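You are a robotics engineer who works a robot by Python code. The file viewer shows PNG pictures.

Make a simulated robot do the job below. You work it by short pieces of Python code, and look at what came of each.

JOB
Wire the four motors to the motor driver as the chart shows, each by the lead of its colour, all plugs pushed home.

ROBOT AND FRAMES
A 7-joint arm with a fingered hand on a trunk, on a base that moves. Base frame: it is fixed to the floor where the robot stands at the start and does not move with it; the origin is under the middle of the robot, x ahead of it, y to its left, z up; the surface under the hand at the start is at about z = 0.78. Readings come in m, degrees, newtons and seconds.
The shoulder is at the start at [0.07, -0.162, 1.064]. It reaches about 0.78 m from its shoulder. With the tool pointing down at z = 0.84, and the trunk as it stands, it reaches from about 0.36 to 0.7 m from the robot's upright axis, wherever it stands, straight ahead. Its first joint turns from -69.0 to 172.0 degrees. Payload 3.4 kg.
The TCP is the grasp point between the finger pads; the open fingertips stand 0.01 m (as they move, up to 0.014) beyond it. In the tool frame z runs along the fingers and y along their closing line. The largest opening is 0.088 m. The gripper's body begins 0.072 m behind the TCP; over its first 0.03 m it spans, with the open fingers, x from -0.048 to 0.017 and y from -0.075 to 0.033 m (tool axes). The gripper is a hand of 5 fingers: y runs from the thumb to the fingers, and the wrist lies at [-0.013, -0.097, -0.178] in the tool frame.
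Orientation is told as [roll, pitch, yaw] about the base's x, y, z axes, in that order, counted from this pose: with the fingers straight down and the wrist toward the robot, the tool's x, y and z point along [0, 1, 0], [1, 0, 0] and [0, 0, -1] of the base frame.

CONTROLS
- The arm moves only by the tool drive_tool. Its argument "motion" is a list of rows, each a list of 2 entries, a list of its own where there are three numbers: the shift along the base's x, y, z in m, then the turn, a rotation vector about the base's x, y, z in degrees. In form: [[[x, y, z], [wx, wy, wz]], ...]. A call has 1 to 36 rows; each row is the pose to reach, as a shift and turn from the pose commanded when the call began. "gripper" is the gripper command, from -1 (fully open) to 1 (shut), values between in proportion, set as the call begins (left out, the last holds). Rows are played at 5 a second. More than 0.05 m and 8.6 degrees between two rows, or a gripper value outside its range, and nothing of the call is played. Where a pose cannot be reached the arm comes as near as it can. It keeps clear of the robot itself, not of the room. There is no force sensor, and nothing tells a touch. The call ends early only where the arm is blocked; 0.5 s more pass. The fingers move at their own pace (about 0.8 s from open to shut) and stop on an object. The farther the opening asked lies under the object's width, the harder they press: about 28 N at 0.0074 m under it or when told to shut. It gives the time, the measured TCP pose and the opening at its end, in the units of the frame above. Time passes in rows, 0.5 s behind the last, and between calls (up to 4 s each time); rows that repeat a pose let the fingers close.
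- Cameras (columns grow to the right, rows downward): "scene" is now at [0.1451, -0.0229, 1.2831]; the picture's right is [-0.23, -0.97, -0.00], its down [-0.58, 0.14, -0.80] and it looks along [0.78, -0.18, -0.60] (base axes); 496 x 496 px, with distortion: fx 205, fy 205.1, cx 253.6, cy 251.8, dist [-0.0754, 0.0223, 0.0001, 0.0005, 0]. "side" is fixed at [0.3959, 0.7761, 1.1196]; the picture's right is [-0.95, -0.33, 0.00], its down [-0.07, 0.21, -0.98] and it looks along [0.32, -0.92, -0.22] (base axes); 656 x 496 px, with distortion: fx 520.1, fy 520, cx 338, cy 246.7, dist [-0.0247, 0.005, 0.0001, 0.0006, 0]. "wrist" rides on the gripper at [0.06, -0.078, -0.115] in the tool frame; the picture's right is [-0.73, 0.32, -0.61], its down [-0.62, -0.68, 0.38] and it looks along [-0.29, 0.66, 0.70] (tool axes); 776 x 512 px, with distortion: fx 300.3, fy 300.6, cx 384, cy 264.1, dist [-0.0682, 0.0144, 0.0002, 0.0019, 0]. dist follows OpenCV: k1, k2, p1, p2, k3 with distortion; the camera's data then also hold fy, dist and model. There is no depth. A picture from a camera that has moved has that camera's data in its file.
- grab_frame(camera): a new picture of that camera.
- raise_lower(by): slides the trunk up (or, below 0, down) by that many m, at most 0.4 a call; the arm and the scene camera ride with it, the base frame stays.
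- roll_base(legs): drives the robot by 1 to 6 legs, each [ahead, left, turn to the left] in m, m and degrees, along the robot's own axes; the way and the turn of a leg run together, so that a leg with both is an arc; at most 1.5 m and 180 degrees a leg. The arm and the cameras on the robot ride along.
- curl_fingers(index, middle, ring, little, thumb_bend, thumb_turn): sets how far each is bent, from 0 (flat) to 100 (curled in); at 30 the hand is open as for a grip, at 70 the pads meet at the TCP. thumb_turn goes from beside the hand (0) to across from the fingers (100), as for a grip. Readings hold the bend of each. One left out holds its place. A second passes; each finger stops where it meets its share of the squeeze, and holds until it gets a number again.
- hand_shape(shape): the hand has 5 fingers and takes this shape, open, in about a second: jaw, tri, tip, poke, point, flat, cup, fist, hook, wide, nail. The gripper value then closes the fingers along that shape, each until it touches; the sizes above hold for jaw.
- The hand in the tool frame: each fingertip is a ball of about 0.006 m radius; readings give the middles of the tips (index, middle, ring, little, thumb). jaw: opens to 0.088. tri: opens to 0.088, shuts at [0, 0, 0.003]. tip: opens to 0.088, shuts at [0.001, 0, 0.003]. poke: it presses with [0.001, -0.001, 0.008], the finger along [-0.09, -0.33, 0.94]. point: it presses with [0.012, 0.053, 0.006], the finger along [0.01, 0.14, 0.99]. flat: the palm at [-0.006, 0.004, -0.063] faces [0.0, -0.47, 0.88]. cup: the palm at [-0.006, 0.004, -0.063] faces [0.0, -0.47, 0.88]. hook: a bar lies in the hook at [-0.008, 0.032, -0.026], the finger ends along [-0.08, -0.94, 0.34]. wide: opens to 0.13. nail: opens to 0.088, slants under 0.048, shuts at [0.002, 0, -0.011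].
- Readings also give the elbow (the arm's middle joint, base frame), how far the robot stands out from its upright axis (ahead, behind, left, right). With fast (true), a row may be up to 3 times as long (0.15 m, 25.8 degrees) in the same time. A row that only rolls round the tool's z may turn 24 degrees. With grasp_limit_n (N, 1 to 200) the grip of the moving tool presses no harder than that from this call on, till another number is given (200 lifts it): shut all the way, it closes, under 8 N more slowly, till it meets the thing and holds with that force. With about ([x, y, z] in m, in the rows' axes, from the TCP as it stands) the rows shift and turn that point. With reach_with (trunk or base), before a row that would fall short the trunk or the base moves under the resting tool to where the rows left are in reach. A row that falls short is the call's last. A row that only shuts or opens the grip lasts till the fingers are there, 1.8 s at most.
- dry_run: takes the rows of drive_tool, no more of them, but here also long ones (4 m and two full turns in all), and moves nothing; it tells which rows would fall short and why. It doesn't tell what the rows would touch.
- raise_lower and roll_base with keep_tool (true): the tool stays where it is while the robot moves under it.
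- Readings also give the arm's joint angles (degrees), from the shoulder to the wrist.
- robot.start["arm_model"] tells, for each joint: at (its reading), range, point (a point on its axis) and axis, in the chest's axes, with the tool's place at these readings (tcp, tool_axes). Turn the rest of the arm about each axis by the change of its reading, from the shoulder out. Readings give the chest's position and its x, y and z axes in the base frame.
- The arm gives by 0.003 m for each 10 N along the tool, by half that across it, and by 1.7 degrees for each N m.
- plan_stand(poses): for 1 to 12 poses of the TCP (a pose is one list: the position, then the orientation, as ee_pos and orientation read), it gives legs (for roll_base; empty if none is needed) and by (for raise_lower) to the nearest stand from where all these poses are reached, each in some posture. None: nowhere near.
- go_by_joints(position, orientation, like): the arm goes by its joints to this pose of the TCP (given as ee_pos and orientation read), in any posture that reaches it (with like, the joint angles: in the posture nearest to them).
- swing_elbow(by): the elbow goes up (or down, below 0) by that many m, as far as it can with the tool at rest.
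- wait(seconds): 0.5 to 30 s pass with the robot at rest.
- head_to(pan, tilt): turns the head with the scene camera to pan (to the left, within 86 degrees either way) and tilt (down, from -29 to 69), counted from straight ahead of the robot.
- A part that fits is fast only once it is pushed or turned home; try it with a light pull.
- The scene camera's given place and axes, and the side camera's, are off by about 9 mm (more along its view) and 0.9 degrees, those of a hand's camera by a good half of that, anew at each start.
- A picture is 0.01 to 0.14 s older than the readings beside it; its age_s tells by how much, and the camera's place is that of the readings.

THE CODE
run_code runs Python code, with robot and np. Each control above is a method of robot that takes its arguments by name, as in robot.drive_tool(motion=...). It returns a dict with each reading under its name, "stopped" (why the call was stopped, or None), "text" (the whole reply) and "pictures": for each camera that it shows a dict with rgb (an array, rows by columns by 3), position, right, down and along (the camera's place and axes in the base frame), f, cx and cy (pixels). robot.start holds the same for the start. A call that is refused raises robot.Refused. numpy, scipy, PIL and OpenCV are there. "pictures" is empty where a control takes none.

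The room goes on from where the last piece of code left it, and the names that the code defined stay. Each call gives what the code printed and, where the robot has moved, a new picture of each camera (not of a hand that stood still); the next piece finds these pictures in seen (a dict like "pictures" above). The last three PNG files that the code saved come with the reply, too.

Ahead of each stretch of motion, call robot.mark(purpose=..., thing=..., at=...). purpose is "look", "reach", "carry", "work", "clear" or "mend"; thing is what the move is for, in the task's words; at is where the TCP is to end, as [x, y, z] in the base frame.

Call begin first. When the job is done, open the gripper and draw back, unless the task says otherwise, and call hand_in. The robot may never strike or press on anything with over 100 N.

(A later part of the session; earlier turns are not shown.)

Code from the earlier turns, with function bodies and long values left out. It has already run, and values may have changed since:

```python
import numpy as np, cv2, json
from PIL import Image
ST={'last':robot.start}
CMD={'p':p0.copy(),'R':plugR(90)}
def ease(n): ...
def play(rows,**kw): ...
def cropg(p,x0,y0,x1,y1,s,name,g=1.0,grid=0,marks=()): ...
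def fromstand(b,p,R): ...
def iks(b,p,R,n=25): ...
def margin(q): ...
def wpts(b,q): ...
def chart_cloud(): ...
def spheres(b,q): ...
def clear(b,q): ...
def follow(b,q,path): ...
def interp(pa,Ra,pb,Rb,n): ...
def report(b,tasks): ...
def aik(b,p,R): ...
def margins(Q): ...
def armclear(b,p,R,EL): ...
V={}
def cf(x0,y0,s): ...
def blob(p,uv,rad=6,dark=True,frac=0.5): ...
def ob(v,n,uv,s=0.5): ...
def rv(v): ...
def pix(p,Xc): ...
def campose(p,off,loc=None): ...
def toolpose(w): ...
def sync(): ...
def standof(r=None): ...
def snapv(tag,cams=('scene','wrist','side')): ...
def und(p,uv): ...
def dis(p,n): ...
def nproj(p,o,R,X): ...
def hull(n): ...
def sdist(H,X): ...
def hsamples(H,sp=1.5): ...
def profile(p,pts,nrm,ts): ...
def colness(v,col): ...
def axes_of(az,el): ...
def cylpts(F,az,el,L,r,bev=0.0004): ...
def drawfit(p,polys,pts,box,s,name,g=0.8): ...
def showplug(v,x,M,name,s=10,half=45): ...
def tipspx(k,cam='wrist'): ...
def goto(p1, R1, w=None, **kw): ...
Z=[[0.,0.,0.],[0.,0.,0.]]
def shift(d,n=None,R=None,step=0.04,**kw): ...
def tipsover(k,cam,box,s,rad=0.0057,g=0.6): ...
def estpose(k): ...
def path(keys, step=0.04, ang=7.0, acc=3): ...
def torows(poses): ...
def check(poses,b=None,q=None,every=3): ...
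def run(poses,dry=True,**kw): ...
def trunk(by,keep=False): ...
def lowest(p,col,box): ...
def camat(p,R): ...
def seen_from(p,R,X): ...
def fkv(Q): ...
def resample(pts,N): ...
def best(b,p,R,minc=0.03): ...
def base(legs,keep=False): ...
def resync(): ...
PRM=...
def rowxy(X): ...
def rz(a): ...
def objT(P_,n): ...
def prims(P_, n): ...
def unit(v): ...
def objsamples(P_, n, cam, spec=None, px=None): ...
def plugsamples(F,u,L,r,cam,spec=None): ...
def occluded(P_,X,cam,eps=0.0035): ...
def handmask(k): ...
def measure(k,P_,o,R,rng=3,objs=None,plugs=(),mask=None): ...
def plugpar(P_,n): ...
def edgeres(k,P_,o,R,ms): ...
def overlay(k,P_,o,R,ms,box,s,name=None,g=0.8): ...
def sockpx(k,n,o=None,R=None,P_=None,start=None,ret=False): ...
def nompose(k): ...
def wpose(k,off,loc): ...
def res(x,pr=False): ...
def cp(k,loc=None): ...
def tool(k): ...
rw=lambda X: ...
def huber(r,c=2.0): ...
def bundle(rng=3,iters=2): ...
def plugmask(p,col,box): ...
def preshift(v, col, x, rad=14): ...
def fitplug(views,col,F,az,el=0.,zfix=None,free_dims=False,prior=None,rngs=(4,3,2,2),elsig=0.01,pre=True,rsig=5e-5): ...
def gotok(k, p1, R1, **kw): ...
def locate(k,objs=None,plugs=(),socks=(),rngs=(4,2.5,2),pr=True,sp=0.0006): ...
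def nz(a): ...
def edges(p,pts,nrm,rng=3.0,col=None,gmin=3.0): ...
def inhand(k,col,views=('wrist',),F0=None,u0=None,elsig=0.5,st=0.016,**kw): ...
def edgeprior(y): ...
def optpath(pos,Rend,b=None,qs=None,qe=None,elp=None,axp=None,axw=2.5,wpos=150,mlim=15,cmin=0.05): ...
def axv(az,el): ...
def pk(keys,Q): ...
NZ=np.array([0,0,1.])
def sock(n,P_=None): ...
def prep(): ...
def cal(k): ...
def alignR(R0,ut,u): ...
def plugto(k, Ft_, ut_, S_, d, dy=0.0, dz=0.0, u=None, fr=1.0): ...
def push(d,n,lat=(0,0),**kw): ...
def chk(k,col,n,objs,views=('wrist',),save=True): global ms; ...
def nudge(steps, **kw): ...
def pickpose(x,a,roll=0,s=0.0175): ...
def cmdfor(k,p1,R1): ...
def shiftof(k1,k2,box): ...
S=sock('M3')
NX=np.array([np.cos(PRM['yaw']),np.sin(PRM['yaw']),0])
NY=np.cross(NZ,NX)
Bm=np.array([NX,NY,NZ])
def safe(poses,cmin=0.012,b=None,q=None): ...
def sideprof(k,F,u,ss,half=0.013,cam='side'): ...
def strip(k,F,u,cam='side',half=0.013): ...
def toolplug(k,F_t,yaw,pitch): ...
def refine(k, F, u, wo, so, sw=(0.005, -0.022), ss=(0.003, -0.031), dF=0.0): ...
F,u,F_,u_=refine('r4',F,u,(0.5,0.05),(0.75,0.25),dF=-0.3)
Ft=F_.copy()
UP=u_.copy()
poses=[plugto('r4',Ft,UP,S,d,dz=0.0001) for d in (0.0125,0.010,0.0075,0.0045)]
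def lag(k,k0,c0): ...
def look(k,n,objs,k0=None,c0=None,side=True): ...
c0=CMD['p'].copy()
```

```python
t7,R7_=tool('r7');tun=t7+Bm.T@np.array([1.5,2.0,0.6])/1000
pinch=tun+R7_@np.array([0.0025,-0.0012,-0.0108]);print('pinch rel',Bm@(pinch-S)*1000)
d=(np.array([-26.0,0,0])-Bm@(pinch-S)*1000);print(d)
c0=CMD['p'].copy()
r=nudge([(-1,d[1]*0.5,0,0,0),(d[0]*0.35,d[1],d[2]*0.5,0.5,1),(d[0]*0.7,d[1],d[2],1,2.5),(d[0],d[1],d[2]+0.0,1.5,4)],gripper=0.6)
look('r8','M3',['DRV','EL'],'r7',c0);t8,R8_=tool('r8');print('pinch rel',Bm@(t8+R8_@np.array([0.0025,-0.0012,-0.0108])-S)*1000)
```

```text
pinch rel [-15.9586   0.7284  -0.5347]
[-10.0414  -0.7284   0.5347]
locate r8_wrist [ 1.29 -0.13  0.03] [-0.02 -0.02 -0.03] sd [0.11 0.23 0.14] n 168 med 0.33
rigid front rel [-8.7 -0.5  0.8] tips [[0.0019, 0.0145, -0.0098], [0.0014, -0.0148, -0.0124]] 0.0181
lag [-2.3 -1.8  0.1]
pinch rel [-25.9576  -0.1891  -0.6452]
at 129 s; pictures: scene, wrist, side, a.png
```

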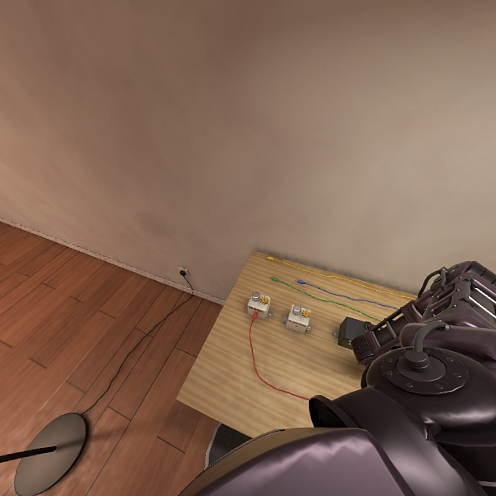

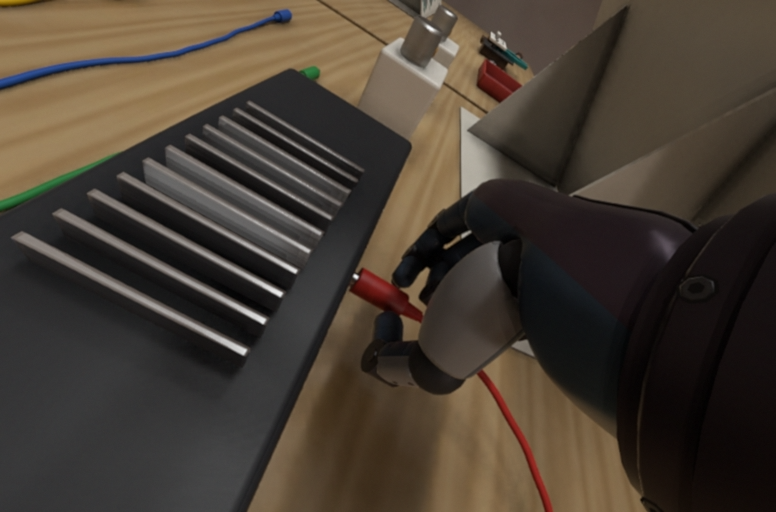

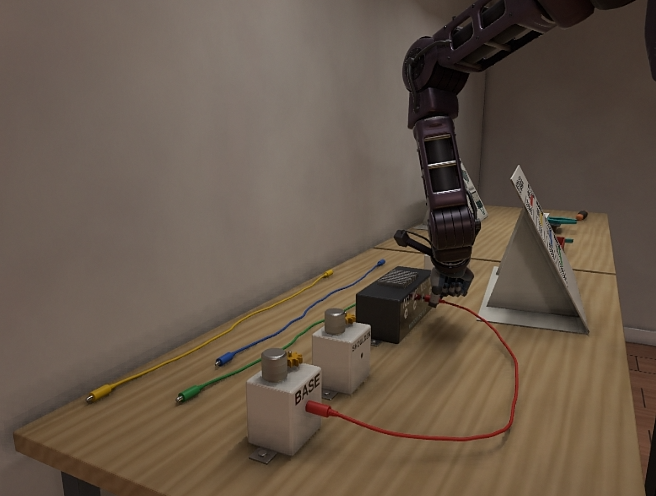

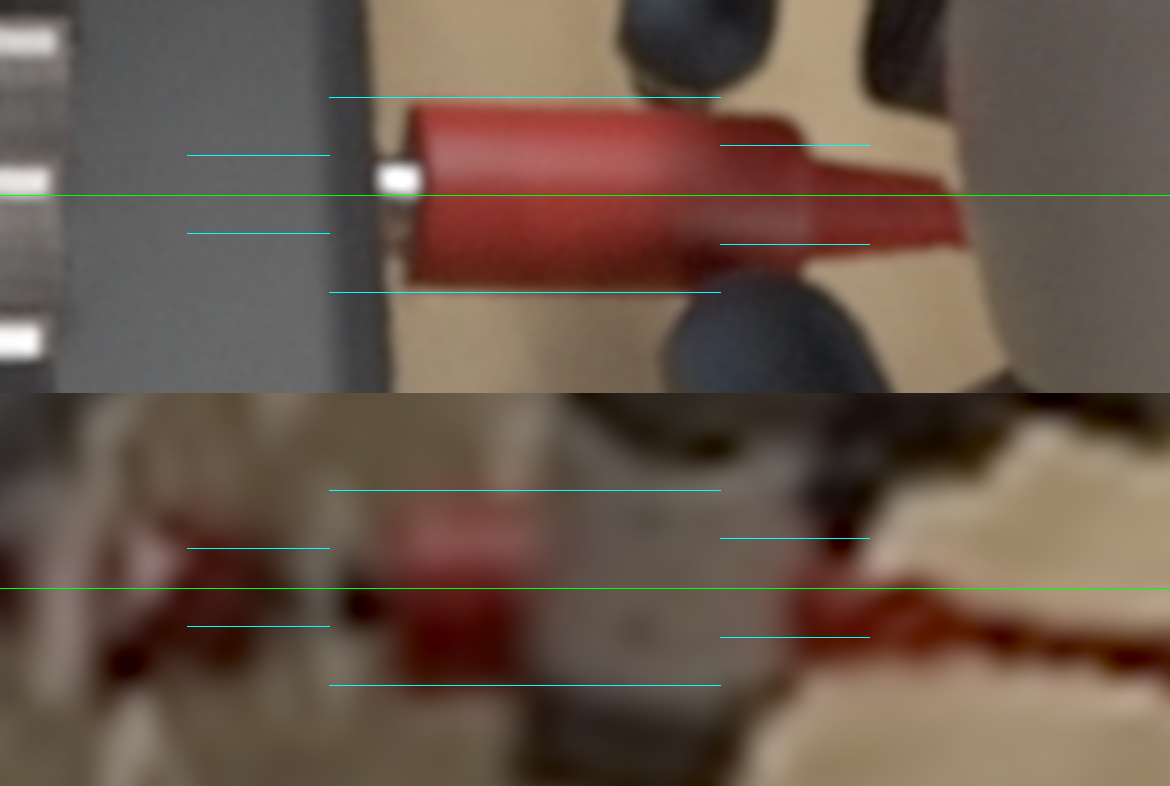

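```python
robot.mark(purpose='work',thing='red lead',at=[float(v) for v in t8+NX*0.008])
r=play([Z],gripper=1,grasp_limit_n=20);print(r['gripper_width'])
c0=CMD['p'].copy()
r=nudge([(2.3,0.9,0.1,-0.7,0),(4.6,1.8,0.2,-1.4,0),(7,2.6,0.2,-2,0),(9,2.7,0.2,-2,0),(11,2.8,0.2,-2,0)])
look('r9','M3',['DRV','EL'],'r8',c0)
```

```text
0.0068
locate r9_wrist [ 0.75 -0.6   0.45] [ 0.16 -0.04 -0.05] sd [0.12 0.21 0.1 ] n 167 med 0.27
rigid front rel [-1.8  0.8  2. ] tips [[0.0029, 0.0081, -0.0101], [-0.0003, -0.0103, -0.0115]] 0.0066
lag [ 4.2  1.  -1. ]
at 132 s; pictures: scene, wrist, side, a.png
```

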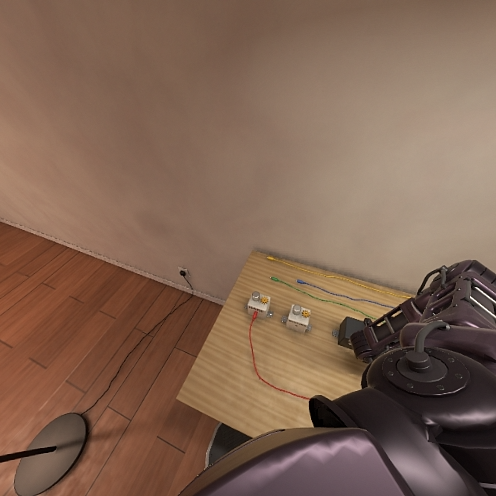

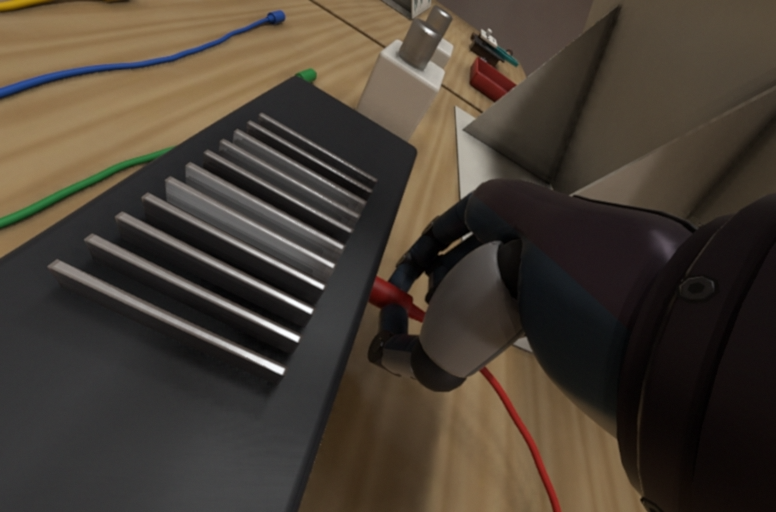

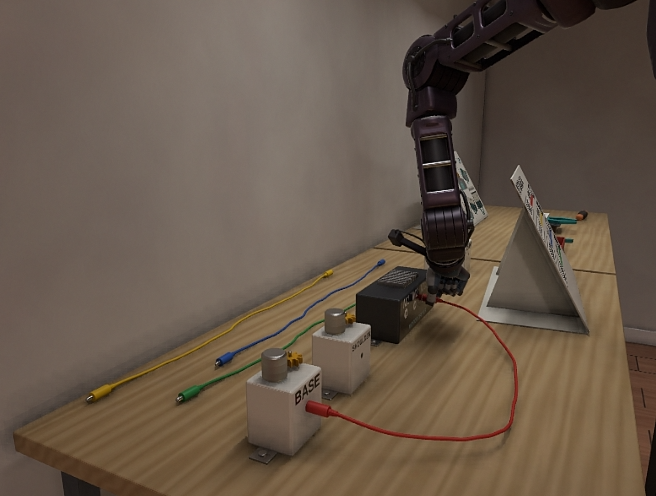

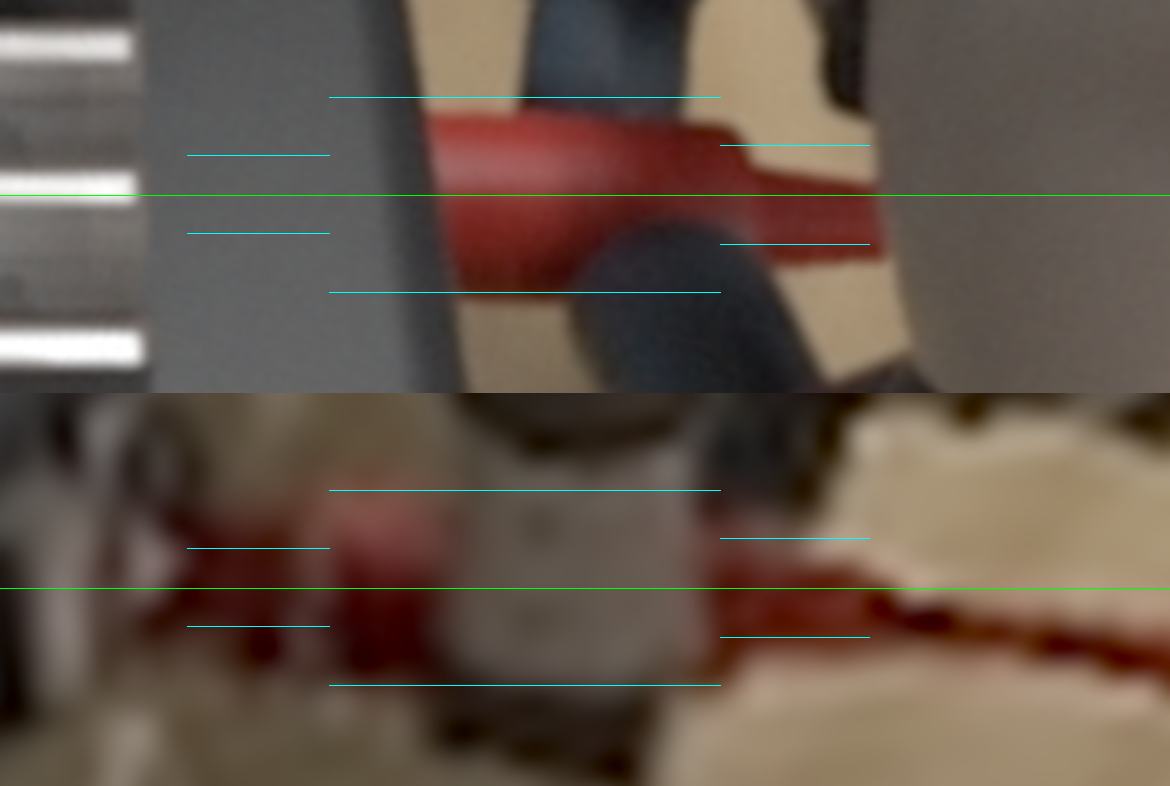

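```python
c0=CMD['p'].copy()
r=nudge([(2.2,0.2,0,0,0),(4.4,0.5,0,0,0)])
look('r10','M3',['DRV','EL'],'r9',c0)
```

```text
locate r10_wrist [1.32 0.67 0.16] [ 0.15 -0.03 -0.05] sd [0.12 0.21 0.11] n 172 med 0.28
rigid front rel [-0.6  0.3  2.4] tips [[0.0023, 0.009, -0.0098], [0.0003, -0.0102, -0.0125]] 0.0066
lag [ 3.2  1.  -0.5]
at 133 s; pictures: scene, wrist, side, a.png
```

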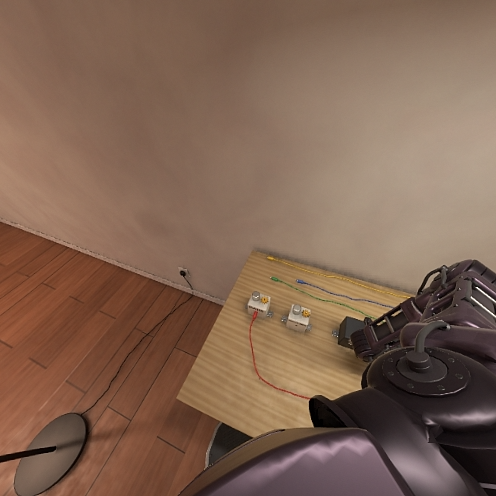

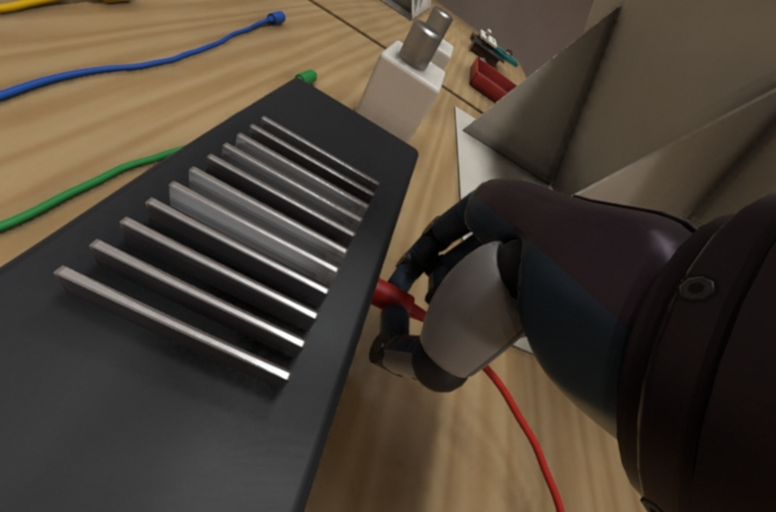

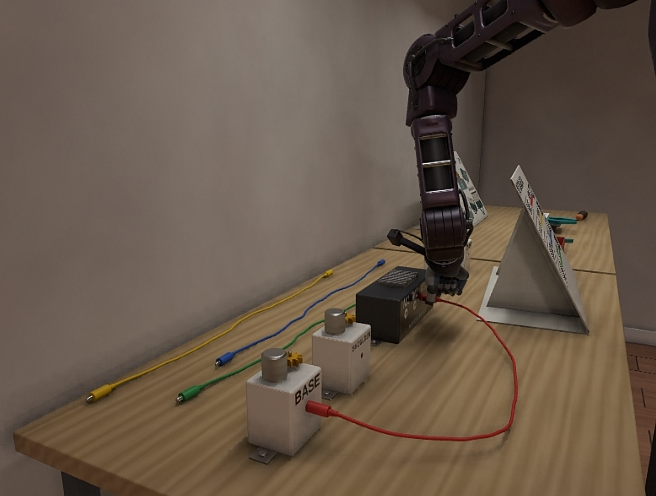

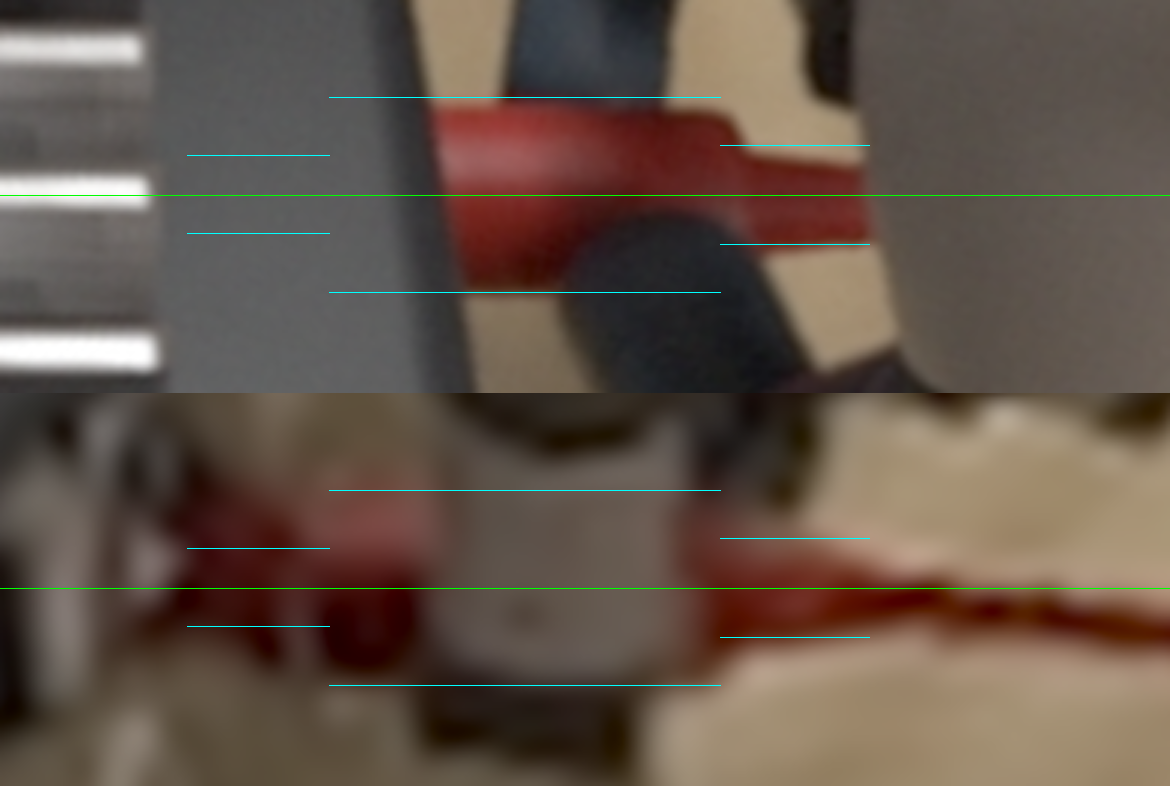

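```python
c0=CMD['p'].copy()
r=nudge([(2.2,0.6,-0.3,0,0)])
look('r11','M3',['DRV','EL'],'r10',c0)
Image.fromarray(np.vstack([strip(k,S,NX,'wrist') for k in ('r9','r10','r11')])).save('/tmp/a.png')
```

```text
locate r11_wrist [0.62 0.17 1.42] [ 0.1  -0.04 -0.04] sd [0.12 0.21 0.11] n 171 med 0.27
rigid front rel [0.4 0.4 2.6] tips [[0.0023, 0.009, -0.0098], [-0.0012, -0.01, -0.013]] 0.0066
lag [ 1.2  0.6 -0.5]
at 133 s; pictures: scene, wrist, side, a.png
```

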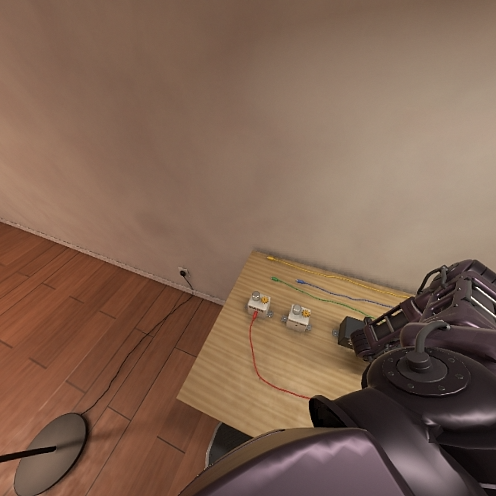

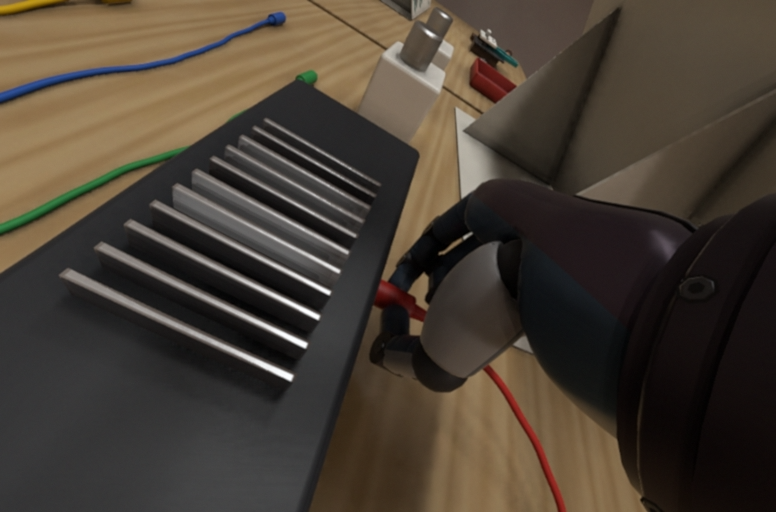

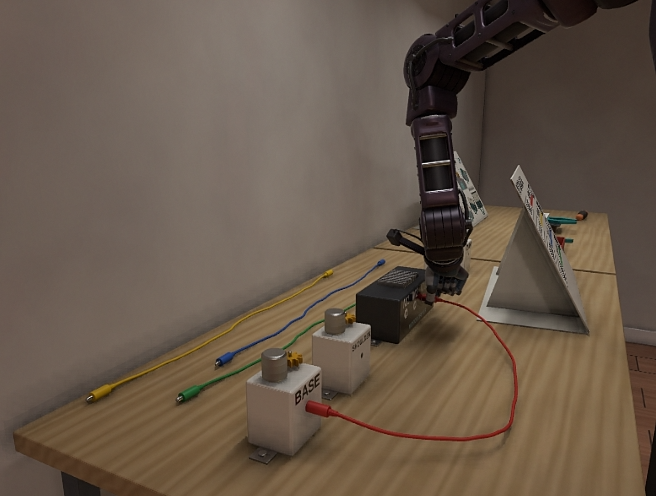

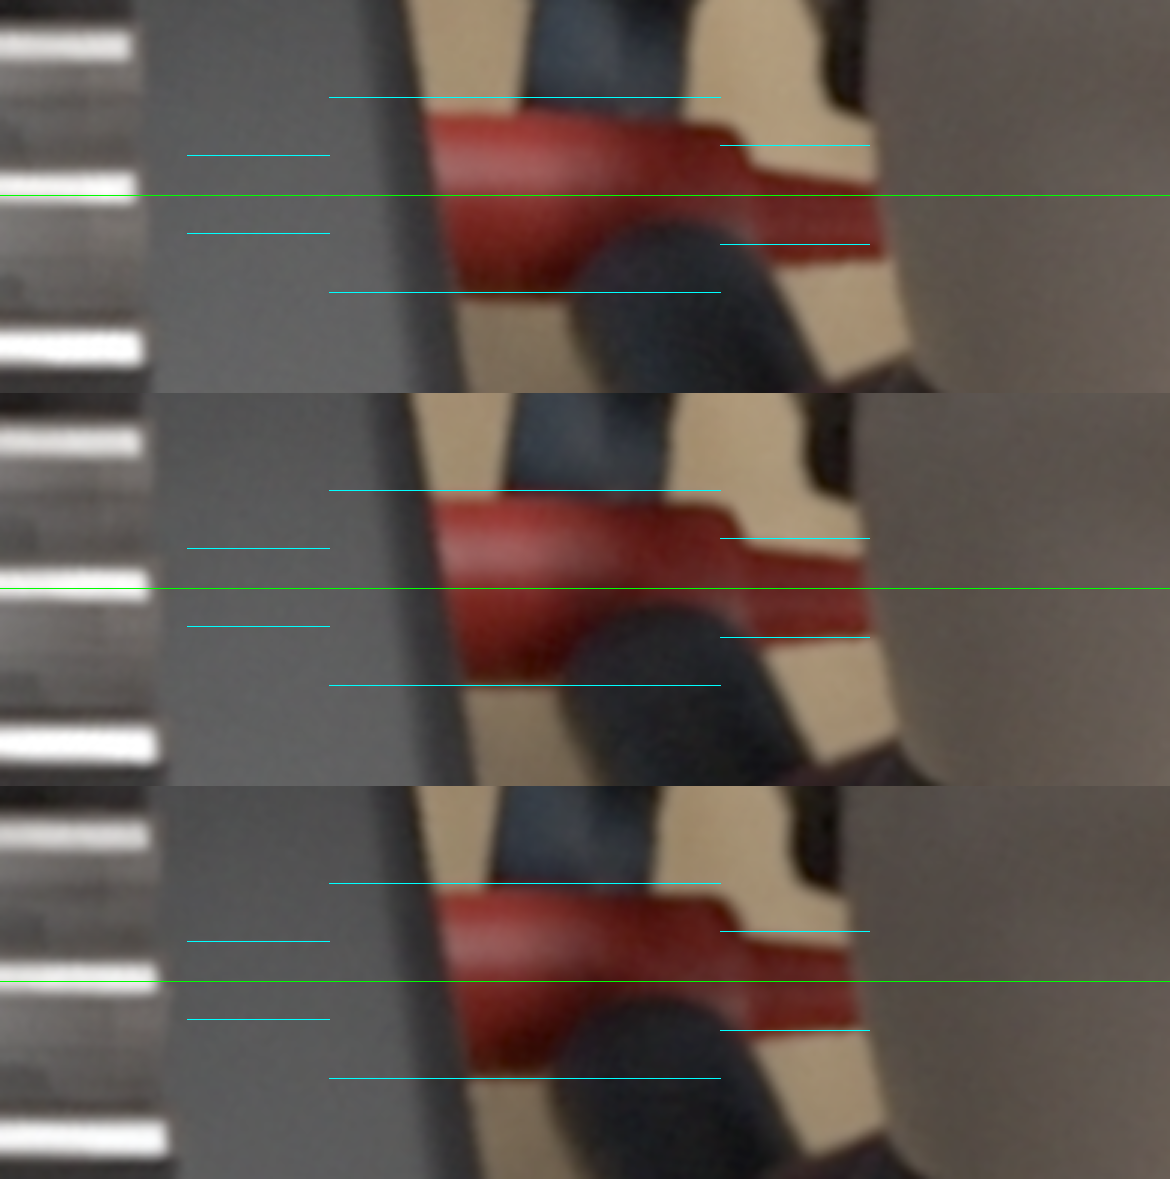

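```python
def toolview(k,cam,axis='yz',at=0.,lim=((-0.07,0.07),(-0.11,0.015)),res=0.00015,g=0.55):
    t,Rt=tool(k);p=V[k+'_'+cam];o,R=cp(k+'_'+cam);a=np.arange(*lim[0],res);b=np.arange(*lim[1],res);A,B=np.meshgrid(a,b)
    L={'yz':np.stack([A*0+at,A,B],-1),'xz':np.stack([A,A*0+at,B],-1),'xy':np.stack([A,B,A*0+at],-1)}[axis]
    uv=pix(p,(t+L@Rt.T-o)@R).astype(np.float32);im=cv2.remap(p['rgb'],uv[...,0],uv[...,1],cv2.INTER_CUBIC);im=np.ascontiguousarray((255*(im/255.)**g).astype(np.uint8))
    for v in np.arange(-0.12,0.1,0.01):
        i=int((v-a[0])/res);j=int((v-b[0])/res)
        cv2.line(im,(i,0),(i,im.shape[0]),(0,255,255),1);cv2.line(im,(0,j),(im.shape[1],j),(0,255,255),1)
        cv2.putText(im,str(int(round(v*1000))),(i+2,12),0,0.45,(255,255,0),1);cv2.putText(im,str(int(round(v*1000))),(2,j-2),0,0.45,(255,255,0),1)
    print(k,'view dir in tool',unit(Rt.T@(t-o)));return im
Image.fromarray(toolview('r1','side',at=0.003)).save('/tmp/a.png')
print([k for k in V if k.endswith('side')])
```

```text
r1 view dir in tool [ 0.8471 -0.2238  0.482 ]
['start_side', 'way1_side', 'way2_side', 'rh_side', 'rd_side', 'rg_side', 'rl_side', 'rh2_side', 'rd2_side', 'rg2_side', 'rl2_side', 'rl3_side', 'rtop_side', 'rmid_side', 'rpull_side', 'turn_side', 'p2high_side', 'p2h_side', 'p2d_side', 'p2g_side', 'p2l_side', 'p2t_side', 'b1_side', 'b2_side', 'b3_side', 'b4_side', 'b4b_side', 'b5_side', 'b6_side', 'b7_side', 'b8_side', 'b9_side', 'b10_side', 'r1_side', 'r2_side', 'r3_side', 'r4_side', 'r5_side', 'r6_side', 'r7_side', 'r8_side', 'r9_side', 'r10_side', 'r11_side']
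at 133 s; pictures: a.png
```

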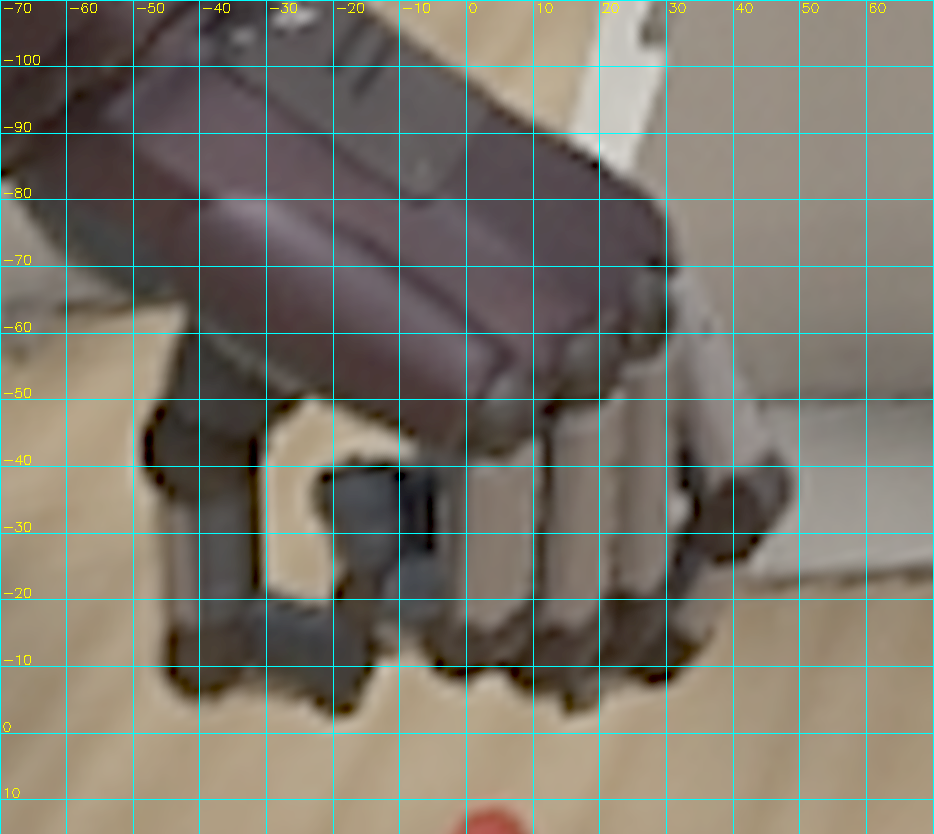

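```python
ks=[k for k in V if k.endswith('wrist')];print(ks)
sel=['start','way1','way2','rh','rl3','rtop','rmid','rpull','turn','p2high','p2l','p2t','b1','b2','b10','b6']
ims=[]
for k in sel:
    im=cv2.resize(V[k+'_wrist']['rgb'],None,fx=0.5,fy=0.5,interpolation=cv2.INTER_AREA).copy();cv2.putText(im,k,(5,20),0,0.7,(0,255,255),2);ims.append(im)
Image.fromarray(np.vstack([np.hstack(ims[i:i+4]) for i in range(0,16,4)])).save('/tmp/a.png')
```

```text
['start_wrist', 'way1_wrist', 'way2_wrist', 'rh_wrist', 'rd_wrist', 'rg_wrist', 'rl_wrist', 'rh2_wrist', 'rd2_wrist', 'rg2_wrist', 'rl2_wrist', 'rl3_wrist', 'rtop_wrist', 'rmid_wrist', 'rpull_wrist', 'turn_wrist', 'p2high_wrist', 'p2h_wrist', 'p2d_wrist', 'p2g_wrist', 'p2l_wrist', 'p2t_wrist', 'b1_wrist', 'b2_wrist', 'b3_wrist', 'b4_wrist', 'b4b_wrist', 'b5_wrist', 'b6_wrist', 'b7_wrist', 'b8_wrist', 'b9_wrist', 'b10_wrist', 'r1_wrist', 'r2_wrist', 'r3_wrist', 'r4_wrist', 'r5_wrist', 'r6_wrist', 'r7_wrist', 'r8_wrist', 'r9_wrist', 'r10_wrist', 'r11_wrist']
at 133 s; pictures: a.png
```

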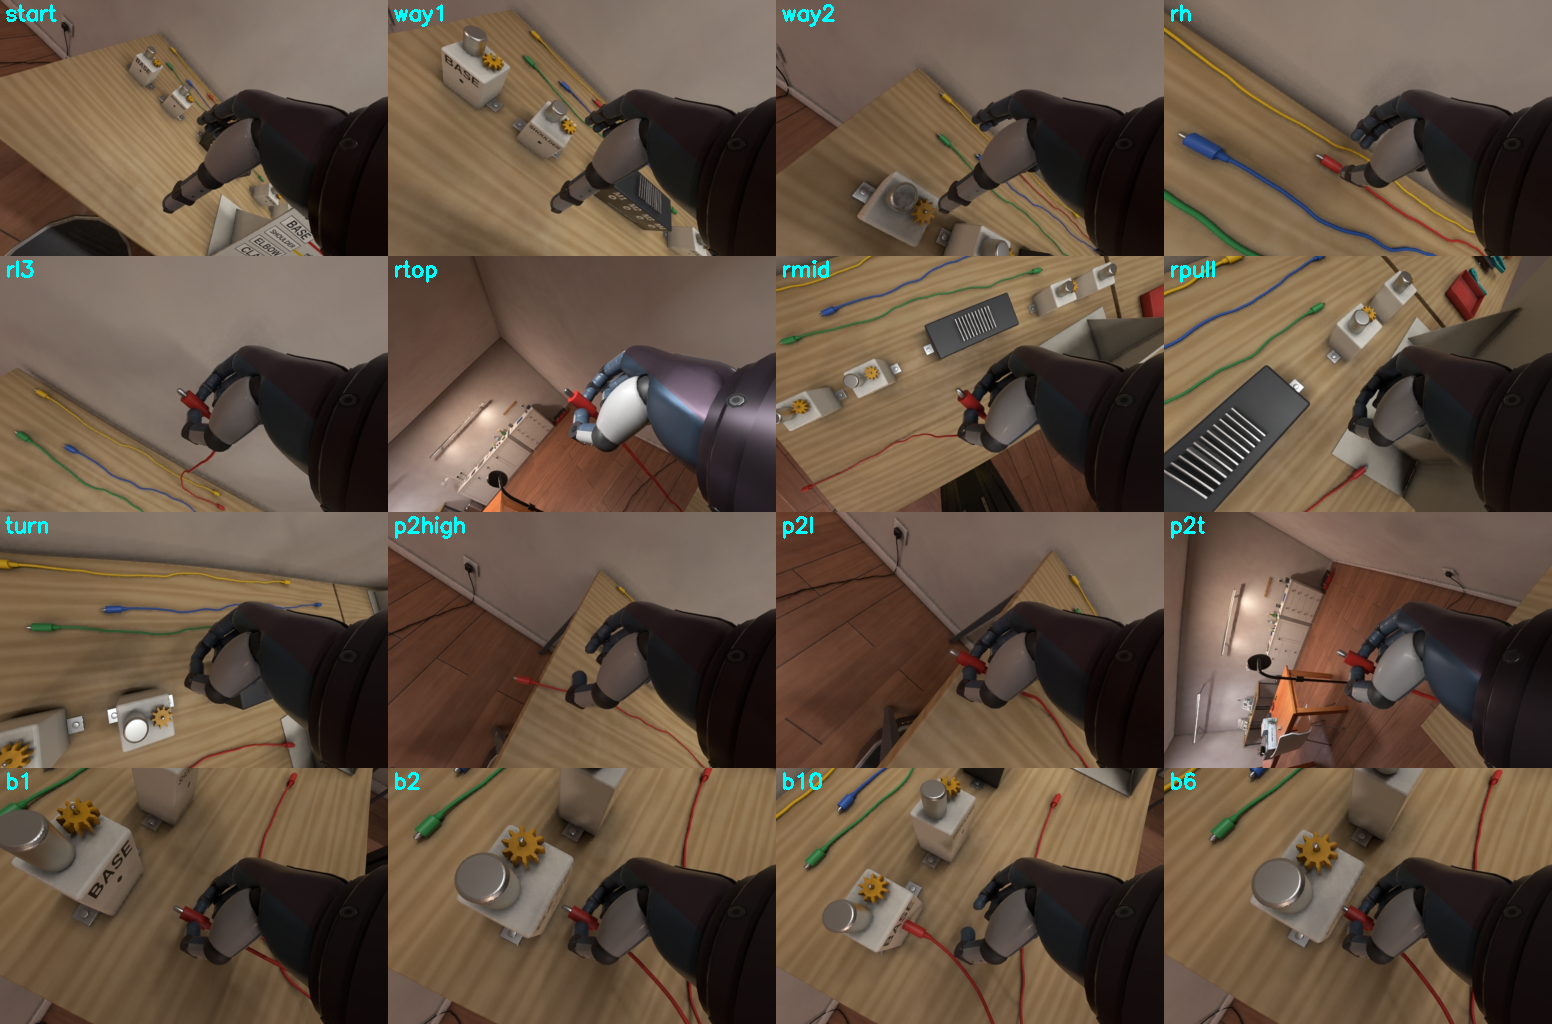

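```python
def wallim(k,xw,ys,zs):
    p=V[k+'_wrist'];o,R=cp(k+'_wrist');Y,Z_=np.meshgrid(ys,zs);X=NX*xw+Y[...,None]*NY+Z_[...,None]*NZ;Xc=(X-o)@R
    uv=pix(p,Xc).astype(np.float32);ok=(Xc[...,2]>0.03)&(np.hypot(Xc[...,0],Xc[...,1])<1.8*Xc[...,2])&(uv[...,0]>2)&(uv[...,0]<773)&(uv[...,1]>2)&(uv[...,1]<509)
    hm=cv2.dilate(handmask(k+'_wrist').astype(np.uint8),np.ones((15,15),np.uint8))
    ok&=cv2.remap(hm,uv[...,0],uv[...,1],cv2.INTER_NEAREST)==0
    g=cv2.GaussianBlur(np.log(p['rgb'].astype(np.float32).mean(2)+5),(0,0),0.9)
    return cv2.remap(g,uv[...,0],uv[...,1],cv2.INTER_LINEAR),ok
def hp(a,ok,s1,s2):
    w=ok.astype(np.float32);f=lambda s:cv2.GaussianBlur(a*w,(0,0),s)/np.maximum(cv2.GaussianBlur(w,(0,0),s),1e-3)
    return (f(s1)-f(s2))*w
ys=np.arange(0.7,-0.3,-0.001);zs=np.arange(1.15,0.83,-0.001)
kk=['way1','way2','rh','rl','rl3','start','p2high']
Image.fromarray(np.vstack([np.clip(128+3000*hp(*wallim(k,0.895,ys,zs),1.5,12),0,255).astype(np.uint8) for k in kk[:5]])).save('/tmp/a.png')
xs=np.arange(0.87,0.93,0.003)
A={(k,i):(lambda a,ok:(hp(a,ok,1.5,8),cv2.erode(ok.astype(np.uint8),np.ones((15,15),np.uint8))>0))(*wallim(k,xw,ys,zs)) for k in kk for i,xw in enumerate(xs)}
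import itertools
for a,b in itertools.combinations(kk,2):
    sc=[]
    for i in range(len(xs)):
        m=A[a,i][1]&A[b,i][1]
        sc.append(np.corrcoef(A[a,i][0][m],A[b,i][0][m])[0,1] if m.sum()>3000 else 0)
    print(a,b,m.sum(),round(xs[np.argmax(sc)],3),np.round(max(sc),2),np.round(np.median(sc),2))
print(Bm@np.array([0.897,0.304,0]),plugpar(PRM,'yL'))
```

```text
code100:3: RuntimeWarning: overflow encountered in cast
  uv=pix(p,Xc).astype(np.float32);ok=(Xc[...,2]>0.03)&(np.hypot(Xc[...,0],Xc[...,1])<1.8*Xc[...,2])&(uv[...,0]>2)&(uv[...,0]<773)&(uv[...,1]>2)&(uv[...,1]<509)
way1 way2 11429 0.87 0.77 0.22
way1 rh 17140 0.873 0.55 0.23
way1 rl 31306 0.87 0.64 0.17
way1 rl3 51035 0.9 0.28 0.07
way1 start 82975 0.87 0.68 0.41
way1 p2high 53324 0.87 0.42 0.23
way2 rh 0 0.87 0 0.0
way2 rl 2680 0.87 0 0.0
way2 rl3 61762 0.9 0.42 0.07
way2 start 59651 0.87 0.57 0.42
way2 p2high 64447 0.87 0.49 0.43
rh rl 8827 0.87 0.63 0.13
rh rl3 14866 0.882 0.51 0.04
rh start 15605 0.876 0.64 0.2
rh p2high 5572 0.915 0.17 0.0
rl rl3 27281 0.882 0.55 0.09
rl start 31306 0.87 0.66 0.25
rl p2high 26431 0.87 0.4 0.1
rl3 start 98920 0.9 0.3 0.1
rl3 p2high 94788 0.9 0.34 0.04
start p2high 100928 0.9 0.4 0.2
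[0.8569 0.4033 0.    ] (array([0.8962, 0.3037, 0.7866]), array([0.0919, 0.9958, 0.    ]), 0.02580156539804285, 0.006446166524006098)
at 133 s; pictures: a.png
```

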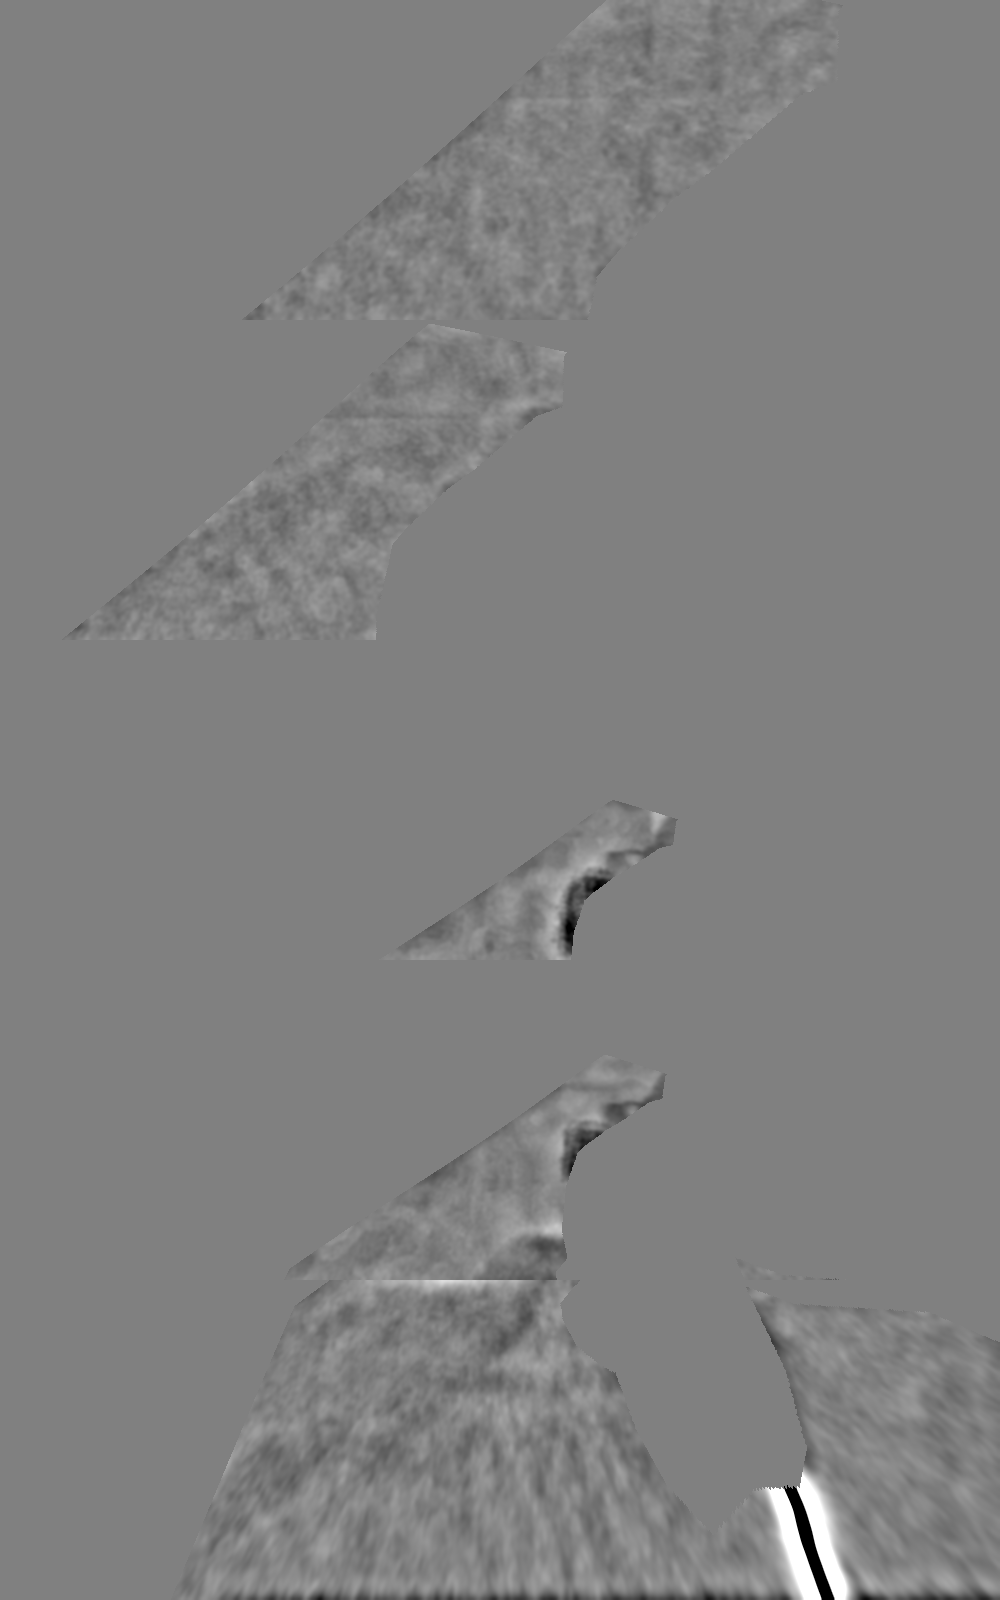

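```python
ys=np.arange(0.7,0.1,-0.001);zs=np.arange(1.12,0.87,-0.001);xs=np.arange(0.888,0.914,0.002);kk=['way1','way2','rl3','start','p2high','rl']
A={(k,i):(lambda a,ok:(hp(a,ok,1.5,8),cv2.erode(ok.astype(np.uint8),np.ones((15,15),np.uint8))>0))(*wallim(k,xw,ys,zs)) for k in kk for i,xw in enumerate(xs)}
for a,b in itertools.combinations(kk,2):
    sc=[]
    for i in range(len(xs)):
        m=A[a,i][1]&A[b,i][1];sc.append(np.corrcoef(A[a,i][0][m],A[b,i][0][m])[0,1] if m.sum()>3000 else 0)
    print(a,b,round(xs[np.argmax(sc)],3),np.round(sc,2))
for k in ('rd2','rg2','p2d','p2g','r2','b10'):
    t,Rt=tool(k);print(k,unit(Rt.T@(t-cp(k+'_side')[0])).round(2),V[k+'_wrist']['rd']['gripper_width'],V[k+'_wrist']['rd'].get('shape'))
Image.fromarray(toolview('rd2','side',at=0.01)).save('/tmp/a.png');Image.fromarray(toolview('rg2','side',at=0.01)).save('/tmp/b.png')
```

```text
way1 way2 0.906 [0.   0.   0.   0.15 0.16 0.16 0.17 0.19 0.2  0.2  0.19 0.17 0.15 0.13]
way1 rl3 0.9 [0.06 0.02 0.02 0.07 0.14 0.2  0.21 0.18 0.12 0.1  0.09 0.1  0.11 0.11]
way1 start 0.89 [0.4  0.4  0.4  0.4  0.4  0.4  0.4  0.4  0.4  0.39 0.39 0.39 0.39 0.39]
way1 p2high 0.9 [0.21 0.25 0.29 0.33 0.36 0.38 0.39 0.37 0.35 0.31 0.27 0.22 0.18 0.13]
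way1 rl 0.9 [0.17 0.19 0.21 0.24 0.27 0.29 0.31 0.3  0.28 0.26 0.23 0.21 0.18 0.16]
way2 rl3 0.9 [0.04 0.06 0.08 0.13 0.25 0.37 0.42 0.35 0.23 0.15 0.11 0.1  0.09 0.09]
way2 start 0.9 [0.41 0.44 0.46 0.48 0.5  0.51 0.51 0.5  0.49 0.47 0.45 0.43 0.4  0.37]
way2 p2high 0.9 [0.47 0.48 0.49 0.5  0.5  0.51 0.51 0.5  0.5  0.49 0.48 0.47 0.46 0.44]
way2 rl 0.888 [0 0 0 0 0 0 0 0 0 0 0 0 0 0]
rl3 start 0.9 [0.09 0.08 0.08 0.11 0.19 0.27 0.29 0.24 0.17 0.13 0.1  0.08 0.07 0.06]
rl3 p2high 0.9 [-0.    0.03  0.05  0.09  0.19  0.3   0.35  0.28  0.18  0.11  0.07  0.06  0.06  0.06]
rl3 rl 0.9 [0.09 0.06 0.06 0.11 0.18 0.21 0.23 0.22 0.18 0.13 0.1  0.07 0.05 0.03]
start p2high 0.9 [0.26 0.3  0.34 0.37 0.39 0.41 0.41 0.39 0.37 0.34 0.3  0.26 0.23 0.19]
start rl 0.904 [0.13 0.15 0.17 0.19 0.22 0.25 0.27 0.29 0.29 0.28 0.27 0.25 0.23 0.21]
p2high rl 0.898 [0.02 0.07 0.13 0.18 0.22 0.23 0.2  0.16 0.12 0.09 0.06 0.04 0.03 0.03]
rd2 [-0.76  0.57  0.31] 0.0232 nail
rg2 [-0.76  0.57  0.31] 0.0137 nail
p2d [-0.56  0.29  0.78] 0.0244 nail
p2g [-0.55  0.29  0.78] 0.0062 nail
r2 [ 0.76 -0.21  0.61] 0.0241 nail
b10 [0.29 0.95 0.1 ] 0.0239 nail
rd2 view dir in tool [-0.762   0.5704  0.3066]
rg2 view dir in tool [-0.7601  0.5717  0.3089]
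at 133 s; pictures: a.png, b.png
```

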